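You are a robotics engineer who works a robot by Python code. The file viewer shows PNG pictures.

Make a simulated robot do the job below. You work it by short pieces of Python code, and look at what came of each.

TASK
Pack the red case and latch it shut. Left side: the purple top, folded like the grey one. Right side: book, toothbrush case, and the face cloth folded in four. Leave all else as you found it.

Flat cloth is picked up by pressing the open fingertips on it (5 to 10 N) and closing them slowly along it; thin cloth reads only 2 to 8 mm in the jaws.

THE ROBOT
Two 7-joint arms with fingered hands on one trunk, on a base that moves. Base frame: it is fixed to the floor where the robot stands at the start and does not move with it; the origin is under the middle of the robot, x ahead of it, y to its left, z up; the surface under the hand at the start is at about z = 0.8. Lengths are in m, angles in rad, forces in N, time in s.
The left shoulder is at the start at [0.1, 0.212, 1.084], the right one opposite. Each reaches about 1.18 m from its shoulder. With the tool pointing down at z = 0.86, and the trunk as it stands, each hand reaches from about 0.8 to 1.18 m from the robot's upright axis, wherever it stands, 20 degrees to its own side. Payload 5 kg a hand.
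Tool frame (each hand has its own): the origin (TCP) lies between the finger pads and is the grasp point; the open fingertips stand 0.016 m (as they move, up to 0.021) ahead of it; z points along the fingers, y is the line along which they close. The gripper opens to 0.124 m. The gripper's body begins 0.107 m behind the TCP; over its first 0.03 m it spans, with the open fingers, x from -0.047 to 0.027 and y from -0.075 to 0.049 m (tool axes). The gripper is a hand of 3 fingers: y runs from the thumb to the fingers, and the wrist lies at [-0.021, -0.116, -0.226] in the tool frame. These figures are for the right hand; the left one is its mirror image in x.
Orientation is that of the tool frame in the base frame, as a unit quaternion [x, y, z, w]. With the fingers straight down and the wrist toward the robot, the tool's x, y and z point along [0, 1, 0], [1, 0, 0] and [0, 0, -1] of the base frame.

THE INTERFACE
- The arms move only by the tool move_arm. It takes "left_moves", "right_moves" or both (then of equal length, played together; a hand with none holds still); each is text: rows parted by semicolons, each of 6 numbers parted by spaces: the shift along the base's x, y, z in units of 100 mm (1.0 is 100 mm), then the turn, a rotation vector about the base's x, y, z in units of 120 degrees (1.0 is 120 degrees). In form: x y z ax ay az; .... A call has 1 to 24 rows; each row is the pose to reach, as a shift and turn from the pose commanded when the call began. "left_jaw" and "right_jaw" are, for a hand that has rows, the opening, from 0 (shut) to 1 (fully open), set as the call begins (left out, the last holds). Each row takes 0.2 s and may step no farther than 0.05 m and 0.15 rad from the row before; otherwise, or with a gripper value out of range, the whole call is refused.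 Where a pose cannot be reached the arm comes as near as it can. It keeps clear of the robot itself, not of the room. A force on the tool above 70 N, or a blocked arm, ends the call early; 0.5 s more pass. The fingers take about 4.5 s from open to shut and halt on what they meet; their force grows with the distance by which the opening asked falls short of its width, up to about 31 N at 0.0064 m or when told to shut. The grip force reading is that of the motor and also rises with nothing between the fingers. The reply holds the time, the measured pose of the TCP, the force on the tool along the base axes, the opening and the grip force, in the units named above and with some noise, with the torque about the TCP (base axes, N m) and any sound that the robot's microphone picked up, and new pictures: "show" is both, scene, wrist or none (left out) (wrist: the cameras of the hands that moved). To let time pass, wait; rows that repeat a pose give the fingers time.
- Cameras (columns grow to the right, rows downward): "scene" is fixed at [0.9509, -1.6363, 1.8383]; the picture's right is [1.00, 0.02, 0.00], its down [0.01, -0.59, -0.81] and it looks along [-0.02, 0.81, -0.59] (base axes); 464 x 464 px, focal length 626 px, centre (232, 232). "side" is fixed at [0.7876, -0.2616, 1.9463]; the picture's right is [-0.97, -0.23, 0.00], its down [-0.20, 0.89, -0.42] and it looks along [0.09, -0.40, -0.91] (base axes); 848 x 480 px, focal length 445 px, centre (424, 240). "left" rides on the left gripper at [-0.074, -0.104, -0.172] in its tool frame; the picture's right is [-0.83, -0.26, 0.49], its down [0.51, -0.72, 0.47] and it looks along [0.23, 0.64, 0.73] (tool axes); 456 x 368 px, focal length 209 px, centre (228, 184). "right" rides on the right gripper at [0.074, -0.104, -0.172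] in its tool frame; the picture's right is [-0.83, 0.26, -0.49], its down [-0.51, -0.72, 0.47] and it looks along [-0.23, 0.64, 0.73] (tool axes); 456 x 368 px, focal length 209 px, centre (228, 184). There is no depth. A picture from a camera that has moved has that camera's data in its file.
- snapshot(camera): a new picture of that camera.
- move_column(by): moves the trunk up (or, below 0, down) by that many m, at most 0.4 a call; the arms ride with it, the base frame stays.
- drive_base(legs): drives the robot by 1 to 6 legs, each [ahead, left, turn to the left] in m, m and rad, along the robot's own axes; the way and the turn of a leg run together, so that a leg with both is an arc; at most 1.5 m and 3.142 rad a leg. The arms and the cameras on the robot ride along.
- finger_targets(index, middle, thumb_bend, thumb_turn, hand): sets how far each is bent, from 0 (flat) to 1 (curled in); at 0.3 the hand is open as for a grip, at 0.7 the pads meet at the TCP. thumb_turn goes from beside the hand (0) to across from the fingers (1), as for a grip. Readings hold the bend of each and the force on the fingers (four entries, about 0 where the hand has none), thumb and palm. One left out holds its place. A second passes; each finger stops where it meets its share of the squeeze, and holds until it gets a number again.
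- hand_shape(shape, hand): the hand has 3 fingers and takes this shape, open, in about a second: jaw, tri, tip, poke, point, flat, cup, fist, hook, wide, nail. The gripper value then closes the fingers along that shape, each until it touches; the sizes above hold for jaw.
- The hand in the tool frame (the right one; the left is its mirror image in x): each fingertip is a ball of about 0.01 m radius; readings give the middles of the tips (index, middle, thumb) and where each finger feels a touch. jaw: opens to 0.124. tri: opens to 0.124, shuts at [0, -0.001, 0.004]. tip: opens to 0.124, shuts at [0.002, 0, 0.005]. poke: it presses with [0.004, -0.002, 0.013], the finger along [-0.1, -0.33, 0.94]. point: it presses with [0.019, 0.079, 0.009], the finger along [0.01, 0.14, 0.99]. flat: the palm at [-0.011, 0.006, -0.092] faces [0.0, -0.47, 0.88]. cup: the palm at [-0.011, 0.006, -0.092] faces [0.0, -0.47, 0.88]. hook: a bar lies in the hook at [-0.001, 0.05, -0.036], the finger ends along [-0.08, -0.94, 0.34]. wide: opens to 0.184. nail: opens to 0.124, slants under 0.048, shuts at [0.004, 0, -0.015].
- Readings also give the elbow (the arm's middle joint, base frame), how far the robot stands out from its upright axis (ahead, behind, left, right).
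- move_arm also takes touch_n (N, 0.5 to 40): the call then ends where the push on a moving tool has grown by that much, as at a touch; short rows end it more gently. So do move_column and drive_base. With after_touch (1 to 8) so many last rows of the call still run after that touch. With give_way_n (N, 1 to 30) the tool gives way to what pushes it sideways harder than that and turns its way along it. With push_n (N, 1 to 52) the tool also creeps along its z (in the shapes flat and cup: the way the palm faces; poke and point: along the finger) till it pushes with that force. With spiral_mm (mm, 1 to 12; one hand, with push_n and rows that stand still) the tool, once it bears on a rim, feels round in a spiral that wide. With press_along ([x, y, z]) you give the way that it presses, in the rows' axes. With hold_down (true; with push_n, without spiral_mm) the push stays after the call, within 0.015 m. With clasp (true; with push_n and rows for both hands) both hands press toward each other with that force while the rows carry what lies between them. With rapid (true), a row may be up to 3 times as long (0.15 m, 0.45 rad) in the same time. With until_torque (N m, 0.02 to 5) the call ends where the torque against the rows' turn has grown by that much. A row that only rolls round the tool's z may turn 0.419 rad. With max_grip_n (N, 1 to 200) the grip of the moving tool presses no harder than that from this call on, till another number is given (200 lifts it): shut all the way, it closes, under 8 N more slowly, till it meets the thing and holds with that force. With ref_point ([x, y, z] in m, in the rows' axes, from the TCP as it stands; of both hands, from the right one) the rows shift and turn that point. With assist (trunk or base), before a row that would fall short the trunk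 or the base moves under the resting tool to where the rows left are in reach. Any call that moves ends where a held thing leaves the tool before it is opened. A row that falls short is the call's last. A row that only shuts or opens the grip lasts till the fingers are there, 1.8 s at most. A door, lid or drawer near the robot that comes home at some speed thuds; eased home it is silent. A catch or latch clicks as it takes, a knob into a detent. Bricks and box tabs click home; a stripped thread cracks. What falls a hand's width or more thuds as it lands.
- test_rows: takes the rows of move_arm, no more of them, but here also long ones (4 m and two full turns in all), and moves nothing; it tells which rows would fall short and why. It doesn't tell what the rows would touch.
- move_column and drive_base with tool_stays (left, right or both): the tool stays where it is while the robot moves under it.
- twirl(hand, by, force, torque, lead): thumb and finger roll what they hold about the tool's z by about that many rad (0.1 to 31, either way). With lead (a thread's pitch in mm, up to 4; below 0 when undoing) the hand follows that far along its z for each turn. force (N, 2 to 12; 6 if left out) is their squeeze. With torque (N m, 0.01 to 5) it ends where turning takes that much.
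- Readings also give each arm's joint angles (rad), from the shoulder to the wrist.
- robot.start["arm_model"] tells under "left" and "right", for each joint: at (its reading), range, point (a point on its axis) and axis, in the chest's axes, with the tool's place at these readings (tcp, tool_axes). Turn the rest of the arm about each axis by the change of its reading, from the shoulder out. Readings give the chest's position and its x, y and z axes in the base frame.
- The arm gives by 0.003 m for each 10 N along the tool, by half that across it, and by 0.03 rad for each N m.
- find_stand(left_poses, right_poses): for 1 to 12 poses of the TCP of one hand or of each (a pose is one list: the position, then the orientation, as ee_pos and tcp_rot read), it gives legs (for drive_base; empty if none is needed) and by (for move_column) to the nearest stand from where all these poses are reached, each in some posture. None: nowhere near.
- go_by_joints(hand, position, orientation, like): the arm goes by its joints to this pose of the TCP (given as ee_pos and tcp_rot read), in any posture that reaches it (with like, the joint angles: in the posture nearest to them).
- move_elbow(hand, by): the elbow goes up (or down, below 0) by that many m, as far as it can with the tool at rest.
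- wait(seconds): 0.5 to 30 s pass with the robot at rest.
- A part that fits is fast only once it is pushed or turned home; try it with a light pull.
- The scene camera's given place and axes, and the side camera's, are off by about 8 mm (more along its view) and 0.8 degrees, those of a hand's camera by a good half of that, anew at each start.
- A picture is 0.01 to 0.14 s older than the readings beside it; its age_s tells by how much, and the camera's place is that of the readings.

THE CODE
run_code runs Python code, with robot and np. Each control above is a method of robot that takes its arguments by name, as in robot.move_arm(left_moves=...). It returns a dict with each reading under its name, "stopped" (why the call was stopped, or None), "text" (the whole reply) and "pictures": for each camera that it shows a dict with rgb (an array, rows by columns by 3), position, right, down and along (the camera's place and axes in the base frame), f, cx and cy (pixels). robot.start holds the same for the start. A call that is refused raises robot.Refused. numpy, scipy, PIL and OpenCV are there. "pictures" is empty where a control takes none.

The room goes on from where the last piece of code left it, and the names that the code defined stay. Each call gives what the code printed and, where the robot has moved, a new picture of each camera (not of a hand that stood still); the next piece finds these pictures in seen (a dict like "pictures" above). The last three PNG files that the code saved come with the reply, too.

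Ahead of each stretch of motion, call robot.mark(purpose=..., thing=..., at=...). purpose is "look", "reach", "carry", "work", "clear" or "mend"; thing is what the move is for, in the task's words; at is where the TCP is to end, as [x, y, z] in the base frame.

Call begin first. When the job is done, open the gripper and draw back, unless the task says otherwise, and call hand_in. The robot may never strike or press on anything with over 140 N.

Request:
begin()

```text
The code runs in /workdir/runs/start0.
time_s: 0.0
left_ee_pos: [0.7636, -0.1501, 1.032]
left_tcp_rot: [0.705, 0.71, -0.002, 0.003]
left_ft_force: [0.0, 0.0, 0.0]
left_wrist_torque: [0.0, 0.0, 0.0]
left_gripper_width: 0.1237
left_gripper_force: 0.1
left_shape: jaw
left_bend: [0.3, 0.3, 0.3, 0.97]
left_finger forces: [0.0, 0.0, 0.1, 0.0, 0.0, 0.1]
left_fingertips: [[-0.0088, 0.0712, 0.0039], [0.0162, 0.0722, 0.0051], [-0.0003, -0.0716, 0.0021]]
left_joint angles: [2.313, 0.243, -1.332, 1.681, 1.058, -1.709, 1.347]
left_elbow: [0.569, 0.293, 1.1429]
right_ee_pos: [0.5441, -0.602, 0.992]
right_tcp_rot: [0.706, 0.708, -0.001, -0.002]
right_ft_force: [0.0, 0.0, 0.0]
right_wrist_torque: [0.0, 0.0, 0.0]
right_gripper_width: 0.1237
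right_gripper_force: 0.1
right_shape: jaw
right_bend: [0.3, 0.3, 0.3, 0.97]
right_finger forces: [0.0, 0.0, 0.0, 0.1, 0.0, 0.0]
right_fingertips: [[0.009, 0.0711, 0.0038], [-0.0157, 0.0719, 0.0047], [0.0005, -0.0723, 0.002]]
right_joint angles: [0.85, 2.44, -0.668, 2.037, -0.578, 0.384, 2.775]
right_elbow: [0.0519, -0.5372, 1.433]
trunk travel left (down, up): [-0.272, 0.291]
robot x, y, heading: [0.0016, -0.0018, -0.001]
stands out: [0.86, 0.3, 0.37, 0.71]
chest position: [0.0834, 0.0001, 1.0955]
chest axes: [[0.806, 0.0002, -0.592], [-0.0002, 1.0, 0.0], [0.592, 0.0001, 0.806]]
at 0 s; pictures: scene, right, left, side
```

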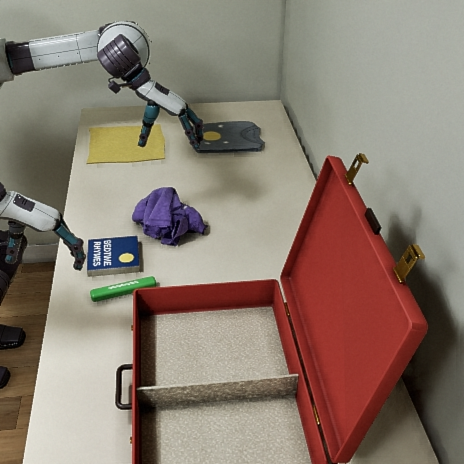

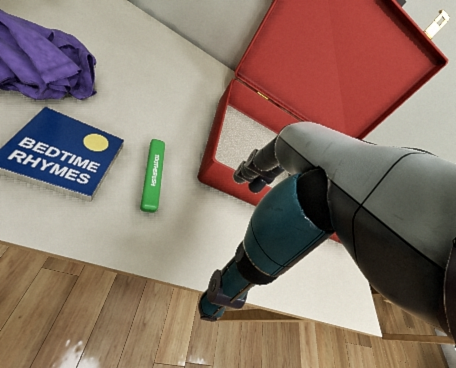

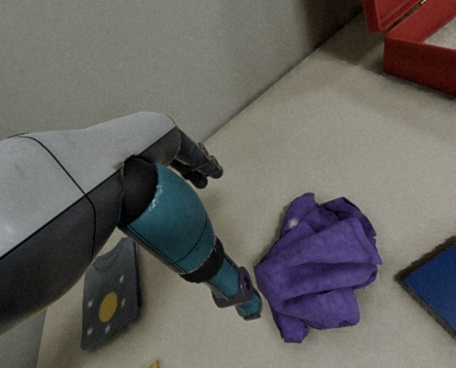

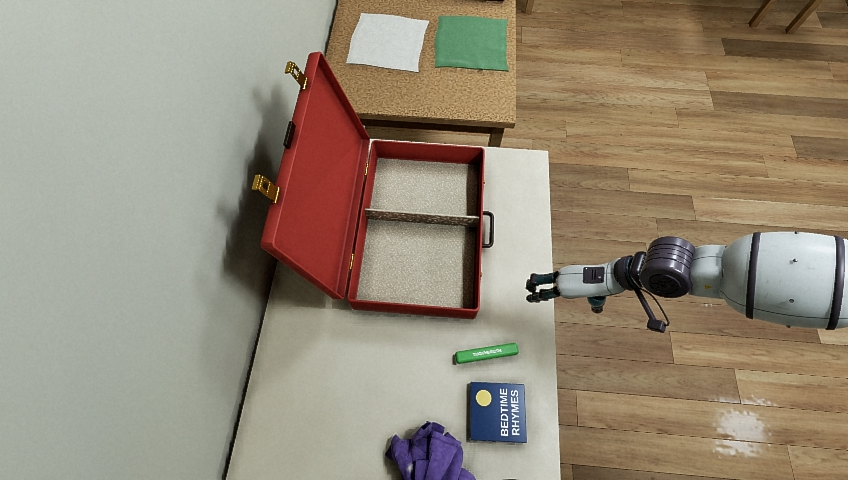

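```python
import numpy as np, cv2, json
from PIL import Image
print(robot.start.keys())
P=robot.start['pictures']
for k,v in P.items():
    print(k,{a:(b if a!='rgb' else b.shape) for a,b in v.items()})
print(robot.start['arm_model'])
def save(img,name,scale=1,crop=None):
    im=Image.fromarray(np.asarray(img).astype(np.uint8))
    if crop: im=im.crop(crop)
    im=im.resize((int(im.width*scale),int(im.height*scale)),Image.LANCZOS)
    im.save(name)
save(P['scene']['rgb'],'scene.png',2.5)
save(P['scene']['rgb'],'scene_c.png',6,(70,100,290,260))
save(P['left']['rgb'],'left.png',2.5)
```

```text
dict_keys(['stopped', 'text', 'time_s', 'left_ee_pos', 'left_tcp_rot', 'left_ft_force', 'left_wrist_torque', 'left_gripper_width', 'left_gripper_force', 'left_shape', 'left_bend', 'left_finger forces', 'left_fingertips', 'left_joint angles', 'left_elbow', 'right_ee_pos', 'right_tcp_rot', 'right_ft_force', 'right_wrist_torque', 'right_gripper_width', 'right_gripper_force', 'right_shape', 'right_bend', 'right_finger forces', 'right_fingertips', 'right_joint angles', 'right_elbow', 'trunk travel left (down, up)', 'robot x, y, heading', 'stands out', 'chest position', 'chest axes', 'pictures', 'arm_model'])
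scene {'position': array([ 0.9509, -1.6363,  1.8383]), 'right': array([0.9998, 0.0201, 0.    ]), 'down': array([ 0.0119, -0.5902, -0.8072]), 'along': array([-0.0162,  0.807 , -0.5903]), 'f': 626.4, 'cx': 232.0, 'cy': 232.0, 'age_s': 0.028, 'rgb': (464, 464, 3)}
right {'position': array([ 0.4407, -0.529 ,  1.1636]), 'right': array([ 0.2648, -0.8306,  0.4898]), 'down': array([-0.7224, -0.5074, -0.4698]), 'along': array([ 0.6388, -0.2293, -0.7343]), 'f': 209.4, 'cx': 228.0, 'cy': 184.0, 'age_s': 0.027, 'rgb': (368, 456, 3)}
left {'position': array([ 0.6597, -0.2234,  1.2038]), 'right': array([-0.2549, -0.8351, -0.4873]), 'down': array([-0.7248,  0.4987, -0.4753]), 'along': array([ 0.64  ,  0.2321, -0.7325]), 'f': 209.4, 'cx': 228.0, 'cy': 184.0, 'age_s': 0.03, 'rgb': (368, 456, 3)}
side {'position': array([ 0.7876, -0.2616,  1.9463]), 'right': array([-0.9743, -0.2253,  0.    ]), 'down': array([-0.205 ,  0.8862, -0.4155]), 'along': array([ 0.0936, -0.4048, -0.9096]), 'f': 445.4, 'cx': 424.0, 'cy': 240.0, 'age_s': 0.024, 'rgb': (480, 848, 3)}
{'left': {'at': [2.31274, 0.24208, -1.33151, 1.6811, 1.05819, -1.70868, 1.34809], 'range': [[-1.15192, 2.96706], [-0.40143, 2.56563], [-2.56563, 2.56563], [0.03491, 2.51327], [-2.86234, 2.86234], [-2.00713, 2.00713], [-3.00197, 3.00197]], 'point': [[0.02, 0.1279, 0.0], [0.02, 0.2117, 0.0], [0.1227, 0.2461, 0.0942], [0.3628, 0.2925, 0.3258], [0.3789, 0.1611, 0.3869], [0.3586, -0.1283, 0.4643], [0.4114, -0.1284, 0.4486]], 'axis': [[0.0, -1.0, 0.0], [-0.6757, 0.0, 0.7371], [-0.7157, -0.2397, -0.656], [0.6984, -0.23, -0.6778], [0.0673, 0.9639, -0.2578], [-0.2785, -0.23, -0.9325], [-0.9582, 0.0009, 0.286]], 'slides': [False, False, False, False, False, False, False], 'tcp': [0.5857, -0.1503, 0.3517], 'tool_axes': [[-0.0018, 1.0, -0.0091], [0.8051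, 0.0069, 0.5931], [0.5932, -0.0063, -0.8051]]}, 'right': {'at': [0.85085, 2.44032, -0.66759, 2.03697, -0.57805, 0.38432, 2.77542], 'range': [[-1.15192, 2.96706], [-0.40143, 2.56563], [-2.56563, 2.56563], [0.03491, 2.51327], [-2.86234, 2.86234], [-2.00713, 2.00713], [-3.00197, 3.00197]], 'point': [[0.02, -0.128, 0.0], [0.02, -0.2117, 0.0], [-0.0624, -0.3043, 0.0723], [-0.2254, -0.5374, 0.2527], [-0.0909, -0.5844, 0.2835], [0.2061, -0.6242, 0.3032], [0.2588, -0.6241, 0.2872]], 'axis': [[0.0, -1.0, 0.0], [-0.6594, 0.0, -0.7518], [-0.5744, -0.6452, 0.5038], [0.0273, 0.6, 0.7995], [0.989, -0.1325, 0.0656], [0.1023, 0.9336, 0.3434], [0.9569, 0.002, -0.2904]], 'slides': [False, False, False, False, False, False, False], 'tcp': [0.4325, -0.6024, 0.1893], 'tool_axes': [[-0.0018, 1.0, 0.0009], [0.8078, 0.0009, 0.5894], [0.5894, 0.0018, -0.8078]]}}
at 0 s; pictures: scene.png, scene_c.png, left.png
```

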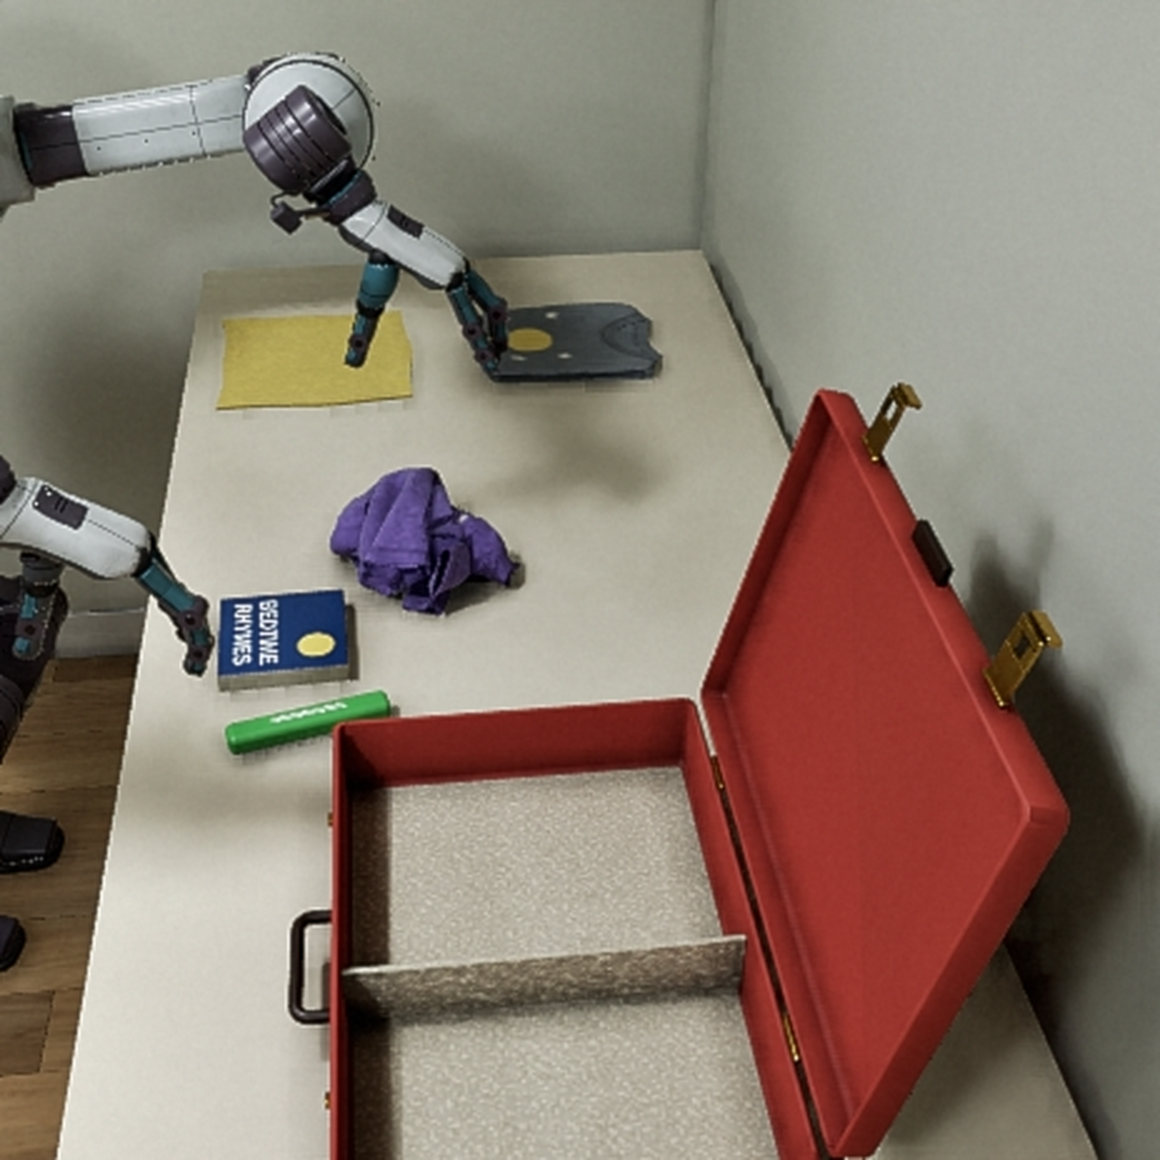

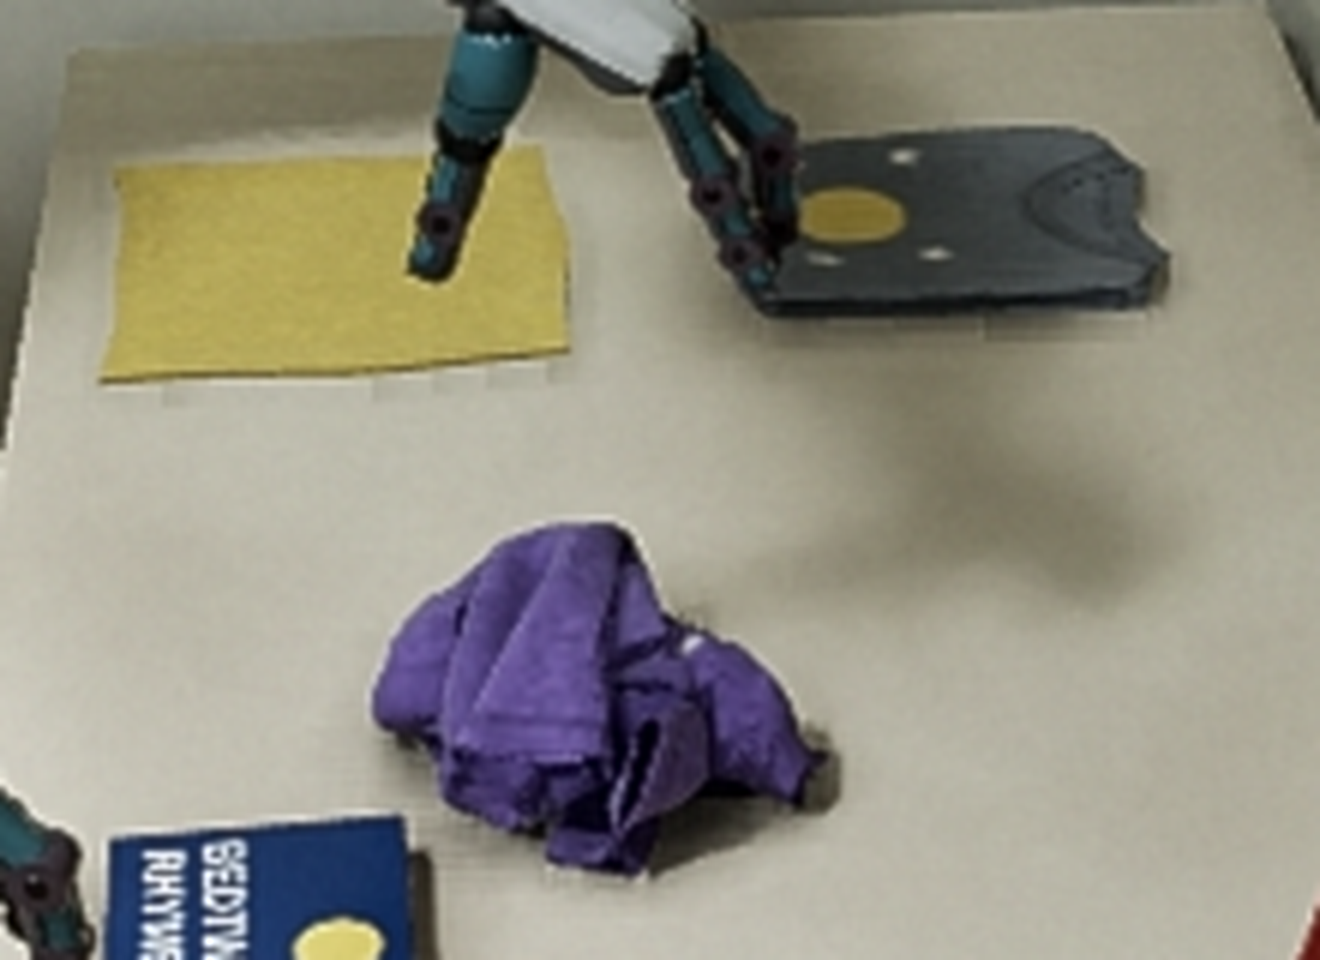

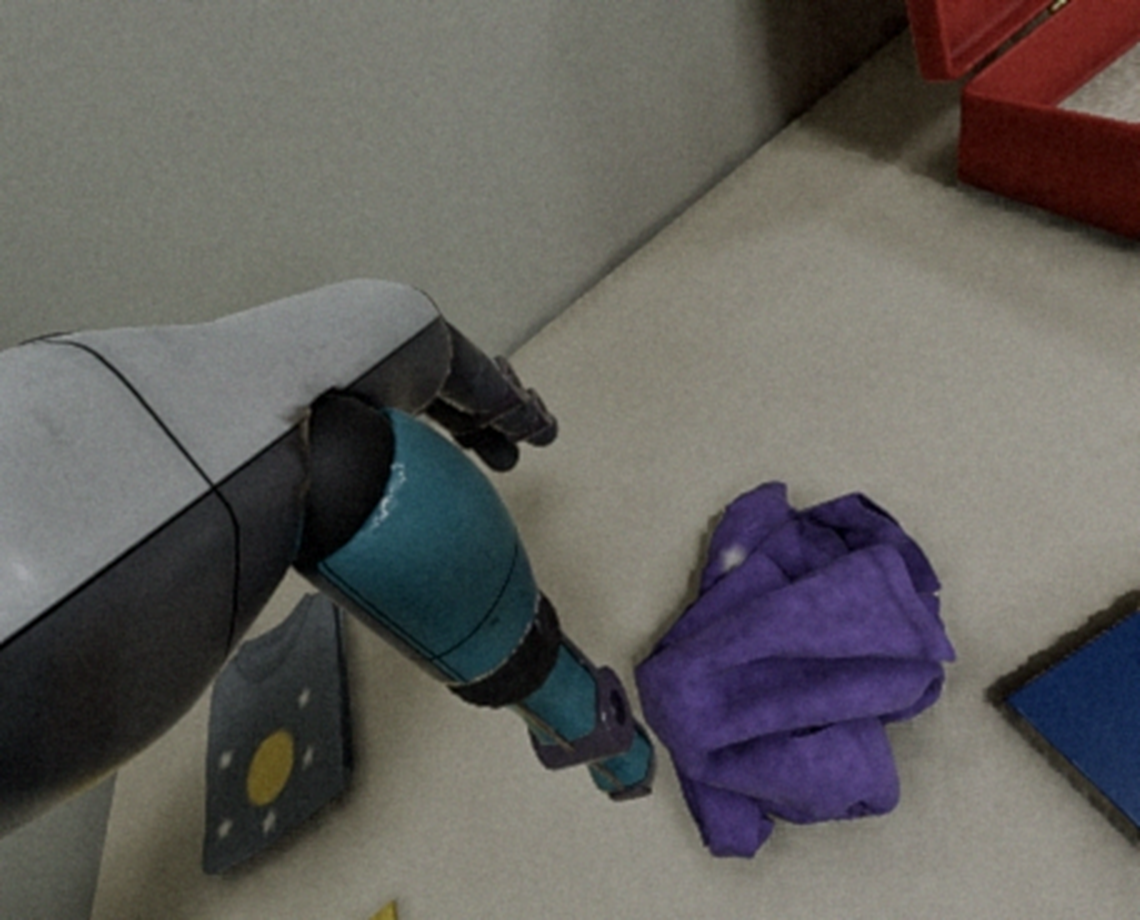

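```python
from scipy.spatial.transform import Rotation as Rot
from PIL import ImageDraw
def ray(c,u,v):
    d=np.array(c['along'])+np.array(c['right'])*(u-c['cx'])/c['f']+np.array(c['down'])*(v-c['cy'])/c['f']
    return np.array(c['position']),d/np.linalg.norm(d)
def onz(c,u,v,z):
    o,d=ray(c,u,v); return o+d*(z-o[2])/d[2]
def proj(c,p):
    q=np.asarray(p,float)-np.array(c['position'])
    zc=q@np.array(c['along'])
    return np.stack([c['cx']+c['f']*(q@np.array(c['right']))/zc, c['cy']+c['f']*(q@np.array(c['down']))/zc],-1)
def tri(*obs):
    A=np.zeros((3,3));b=np.zeros(3);L=[]
    for c,u,v in obs:
        o,d=ray(c,u,v);M=np.eye(3)-np.outer(d,d);A+=M;b+=M@o;L.append((o,M))
    p=np.linalg.solve(A,b)
    return p,[float(np.linalg.norm(M@(p-o))) for o,M in L]
def top(c,name,xr,yr,z=0.8,ppm=1000,grid=0.05,pts=None,gain=1.0,ret=False):
    # picture: up = +x, left = +y
    W=int((yr[1]-yr[0])*ppm);H=int((xr[1]-xr[0])*ppm)
    ys=yr[1]-(np.arange(W)+.5)/ppm; xs=xr[1]-(np.arange(H)+.5)/ppm
    X,Y=np.meshgrid(xs,ys,indexing='ij')
    Pp=np.stack([X,Y,np.full_like(X,z)],-1)
    uv=proj(c,Pp).astype(np.float32)-0.5
    zc=(Pp-np.array(c['position']))@np.array(c['along'])
    uv[zc<0.01]=-100
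    im=cv2.remap(np.asarray(c['rgb']).astype(np.uint8),uv[...,0],uv[...,1],cv2.INTER_CUBIC)
    im=np.clip(im.astype(float)*gain,0,255).astype(np.uint8)
    if ret: return im
    I=Image.fromarray(im);D=ImageDraw.Draw(I,'RGBA')
    if grid:
        for x in np.arange(np.ceil(xr[0]/grid-1e-6)*grid,xr[1],grid):
            r=(xr[1]-x)*ppm;D.line([(0,r),(W,r)],fill=(0,255,255,55));D.text((2,r-11),'%.2f'%x,fill=(255,0,0,255))
        for y in np.arange(np.ceil(yr[0]/grid-1e-6)*grid,yr[1],grid):
            r=(yr[1]-y)*ppm;D.line([(r,0),(r,H)],fill=(0,255,255,55));D.text((r+2,2),'%.2f'%y,fill=(255,0,0,255))
    if pts is not None:
        for p in pts:
            u=(yr[1]-p[1])*ppm;v=(xr[1]-p[0])*ppm;D.ellipse([u-3,v-3,u+3,v+3],outline=(255,255,0,255))
    I.save(name)
top(P['scene'],'t1.png',(0.5,1.4),(-1.1,0.6),ppm=800,grid=0.1)
top(P['side'],'t2.png',(0.5,1.4),(-1.9,-0.1),ppm=800,grid=0.1)
top(P['left'],'t3.png',(0.5,1.4),(-0.7,0.6),ppm=1000,grid=0.1,gain=1.4)
```

```text
at 0 s; pictures: t1.png, t2.png, t3.png
```

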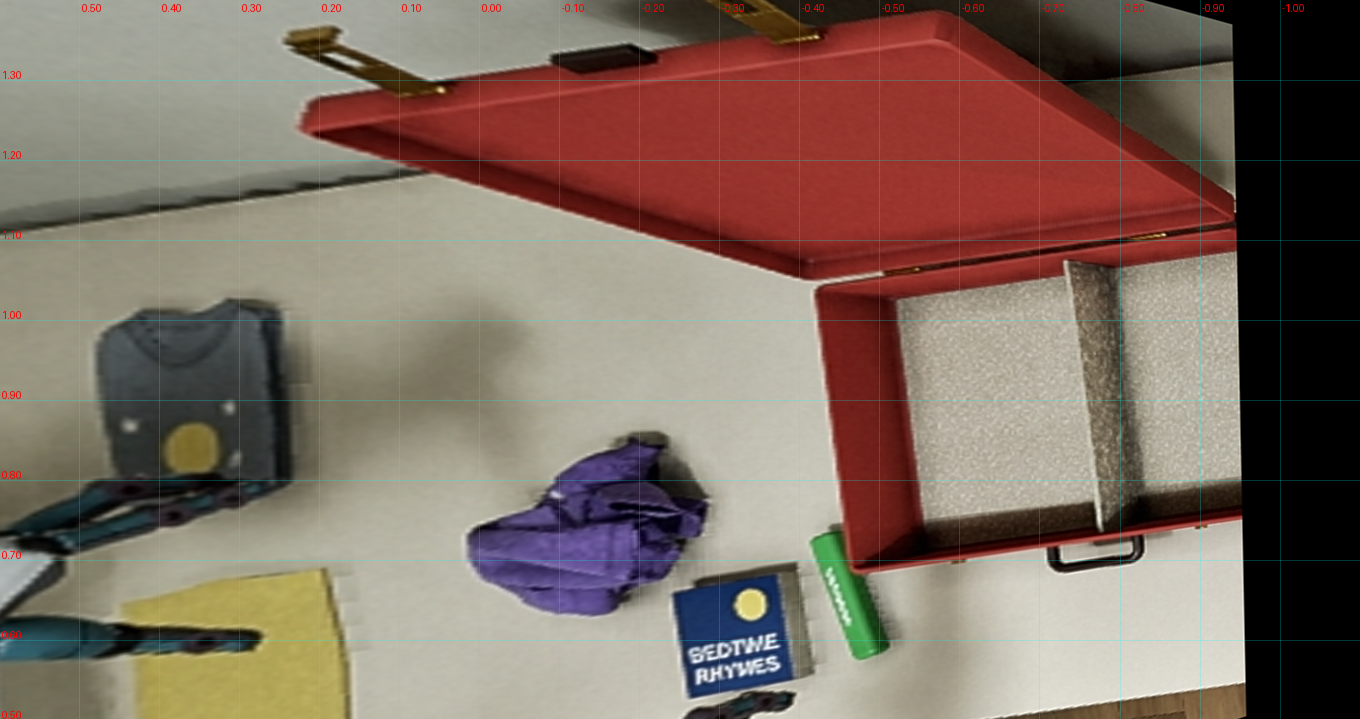

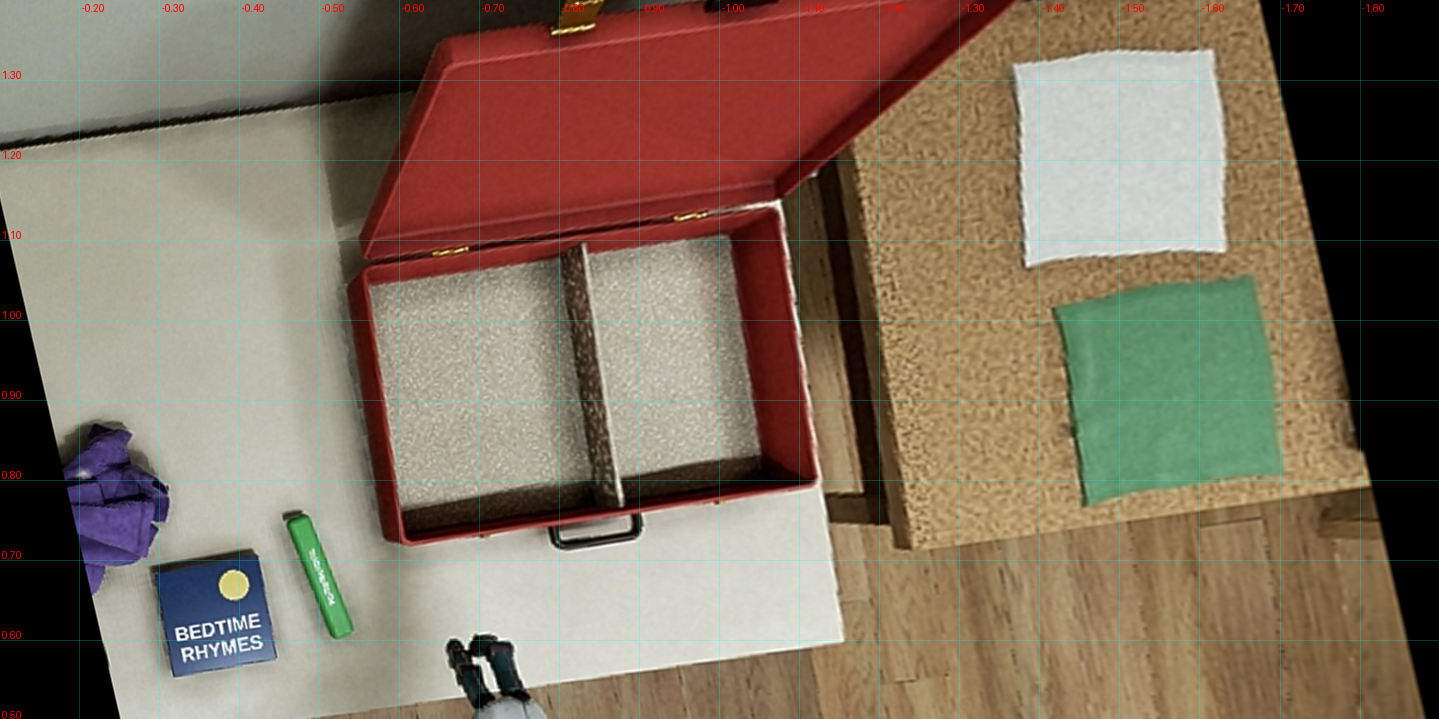

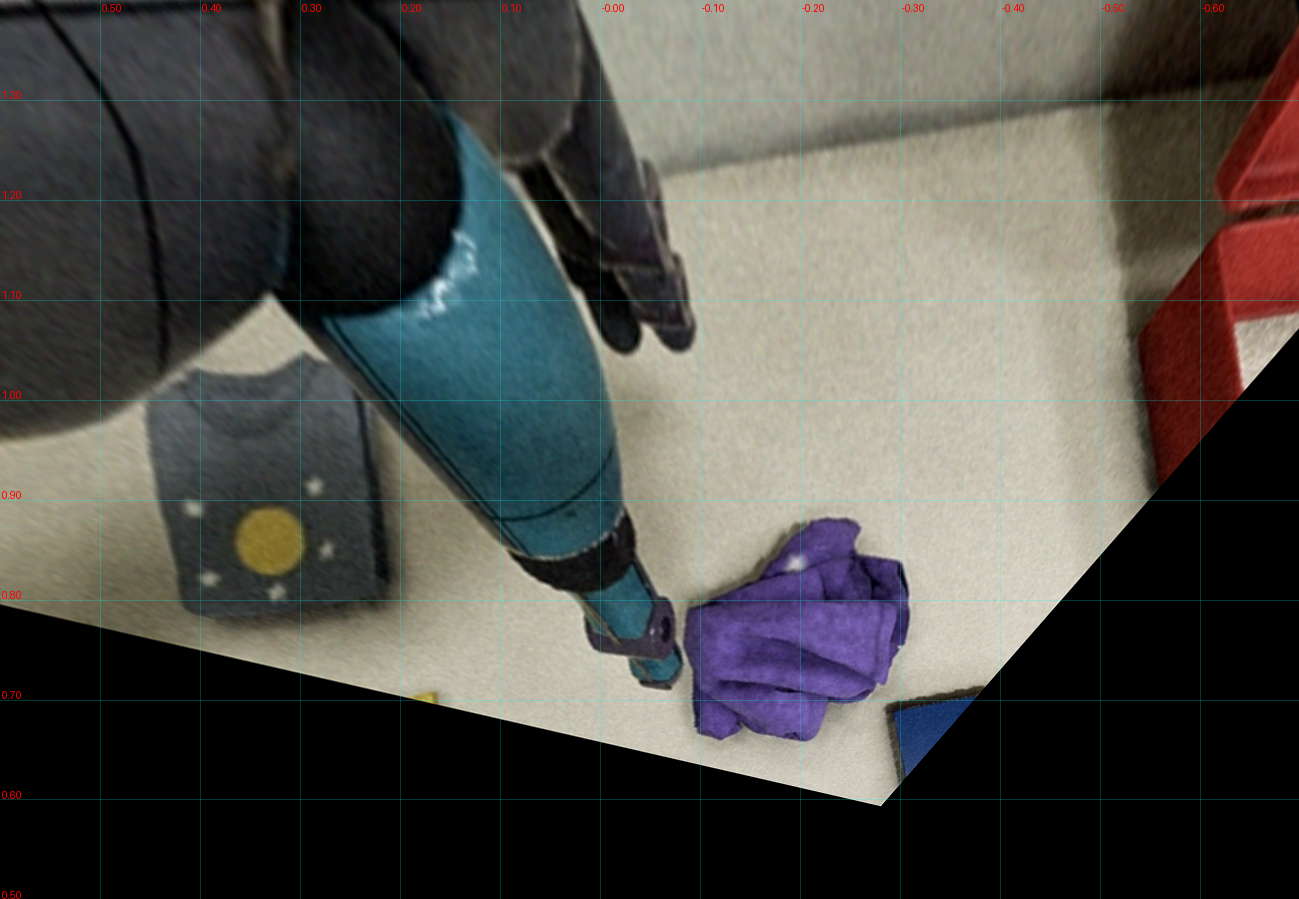

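```python
def snap(cam,n=1):
    acc=None
    for i in range(n):
        r=robot.snapshot(camera=cam)
        c=r['pictures'][cam] if 'pictures' in r else r
        acc=c['rgb'].astype(float) if acc is None else acc+c['rgb']
    c=dict(c);c['rgb']=(acc/n).round().astype(np.uint8)
    return c
S0={k:snap(k,4) for k in ['scene','side','left','right']}
save(S0['side']['rgb'],'a.png',5,(330,0,540,130))
save(S0['side']['rgb'],'b.png',4,(240,40,560,340))
save(S0['right']['rgb'],'c.png',3)
print(robot.snapshot(camera='scene').keys())
```

```text
dict_keys(['stopped', 'text', 'taken', 'pictures'])
at 0 s; pictures: a.png, b.png, c.png
```

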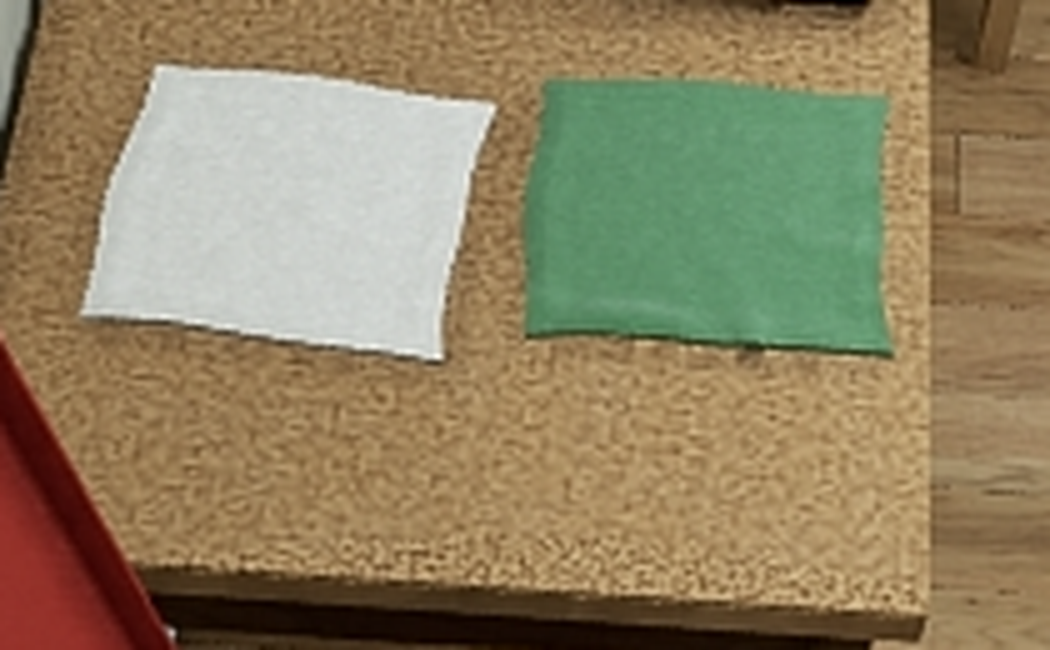

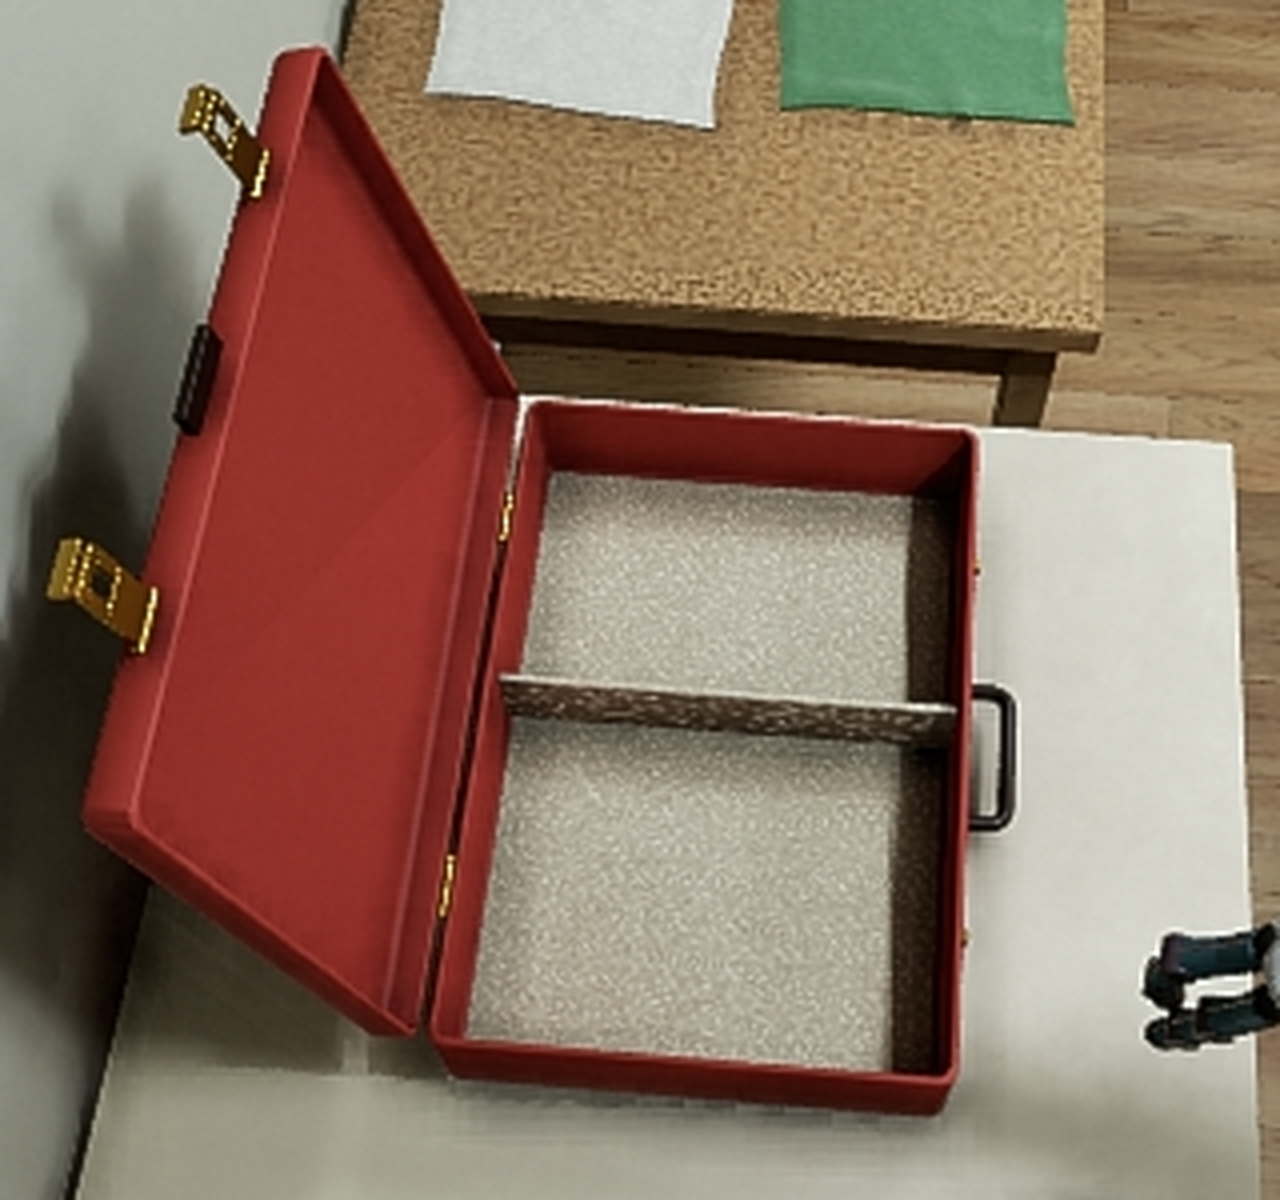

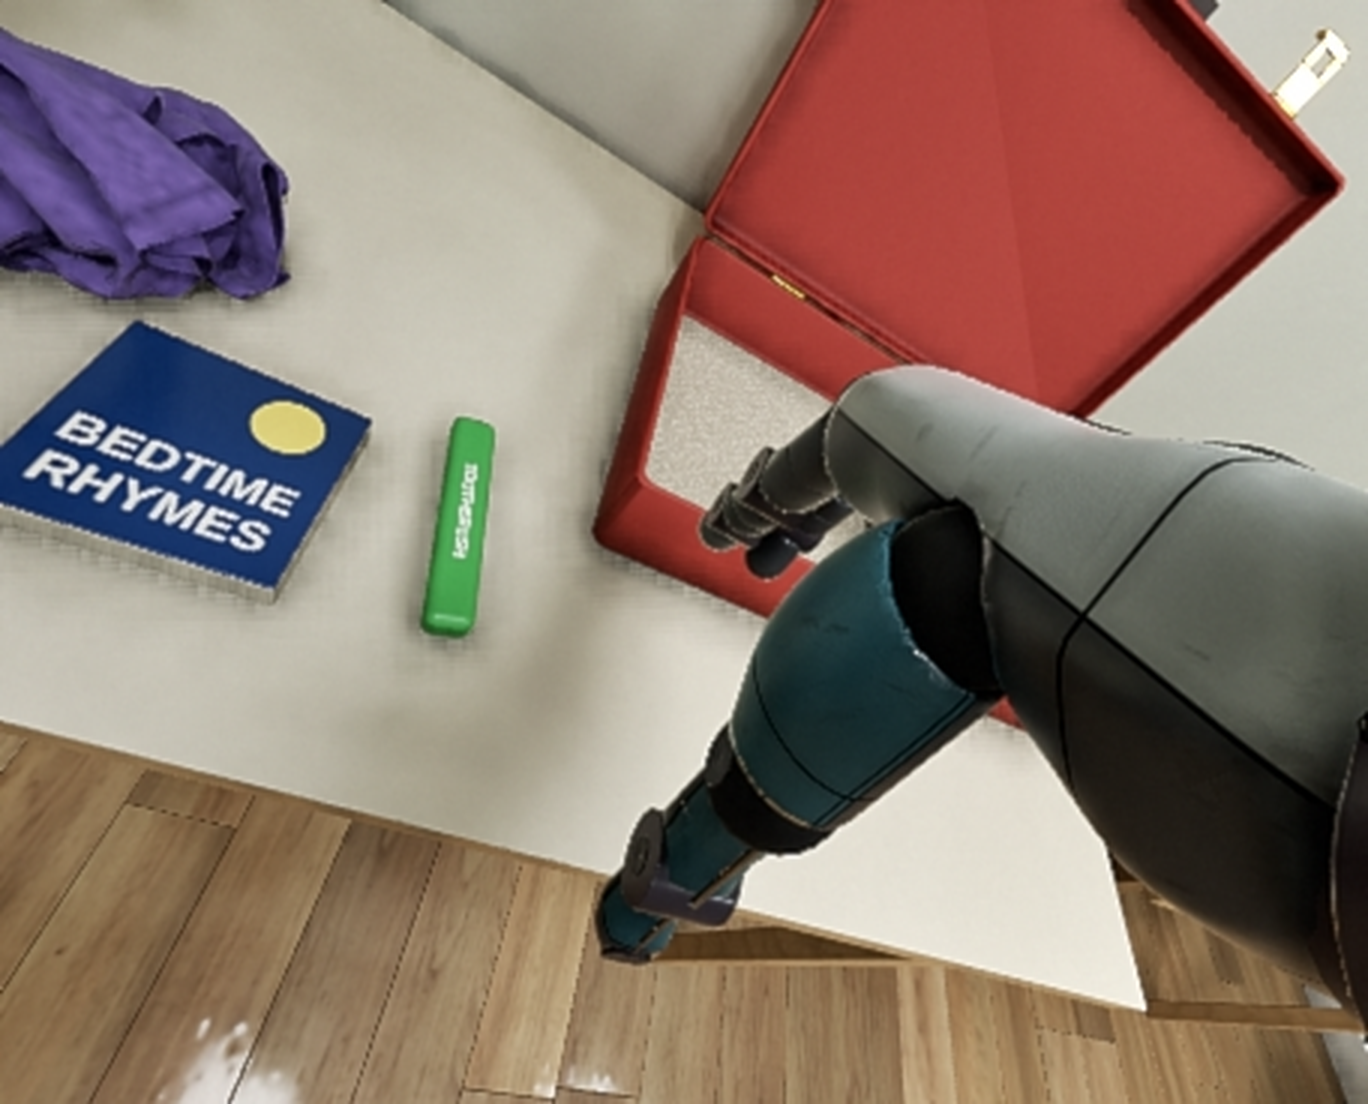

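```python
def zoom(c,name,box,s,step=10,gain=1.0,pts=None):
    rgb=c['rgb'] if isinstance(c,dict) else c
    im=Image.fromarray(np.clip(rgb.astype(float)*gain,0,255).astype(np.uint8)).crop(box)
    im=im.resize((int(im.width*s),int(im.height*s)),Image.BICUBIC)
    D=ImageDraw.Draw(im,'RGBA')
    if step:
        for u in range((box[0]//step+1)*step,box[2],step):
            x=(u-box[0])*s;D.line([(x,0),(x,6)],fill=(255,0,0,255));D.text((x+1,6),str(u),fill=(255,0,0,255))
        for v in range((box[1]//step+1)*step,box[3],step):
            y=(v-box[1])*s;D.line([(0,y),(6,y)],fill=(255,0,0,255));D.text((7,y-5),str(v),fill=(255,0,0,255))
    if pts is not None:
        for p in pts:
            uv=proj(c,p) if len(p)==3 else p
            x=(uv[0]-box[0])*s;y=(uv[1]-box[1])*s
            D.ellipse([x-4,y-4,x+4,y+4],outline=(255,255,0,255))
    im.save(name)
def tips(r,h):
    R=Rot.from_quat(r[h+'_tcp_rot']);return np.array(r[h+'_ee_pos'])+R.apply(np.array(r[h+'_fingertips']))
T=np.vstack([tips(robot.start,'left'),tips(robot.start,'right')])
print(T)
zoom(S0['scene'],'a.png',(0,100,300,330),4.5,pts=T,step=20)
zoom(S0['side'],'b.png',(340,260,620,480),5,pts=T,step=20)
zoom(S0['left'],'c.png',(0,0,456,368),3,pts=T,step=20,gain=1.4)
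```

```text
[[ 0.83486591 -0.15842358  1.02826119]
 [ 0.83569106 -0.13342623  1.02688581]
 [ 0.692007   -0.15092117  1.02980277]
 [ 0.61515751 -0.59279335  0.98791127]
 [ 0.61602348 -0.61748969  0.9869728 ]
 [ 0.47179104 -0.60170193  0.99030737]]
at 0 s; pictures: a.png, b.png, c.png
```

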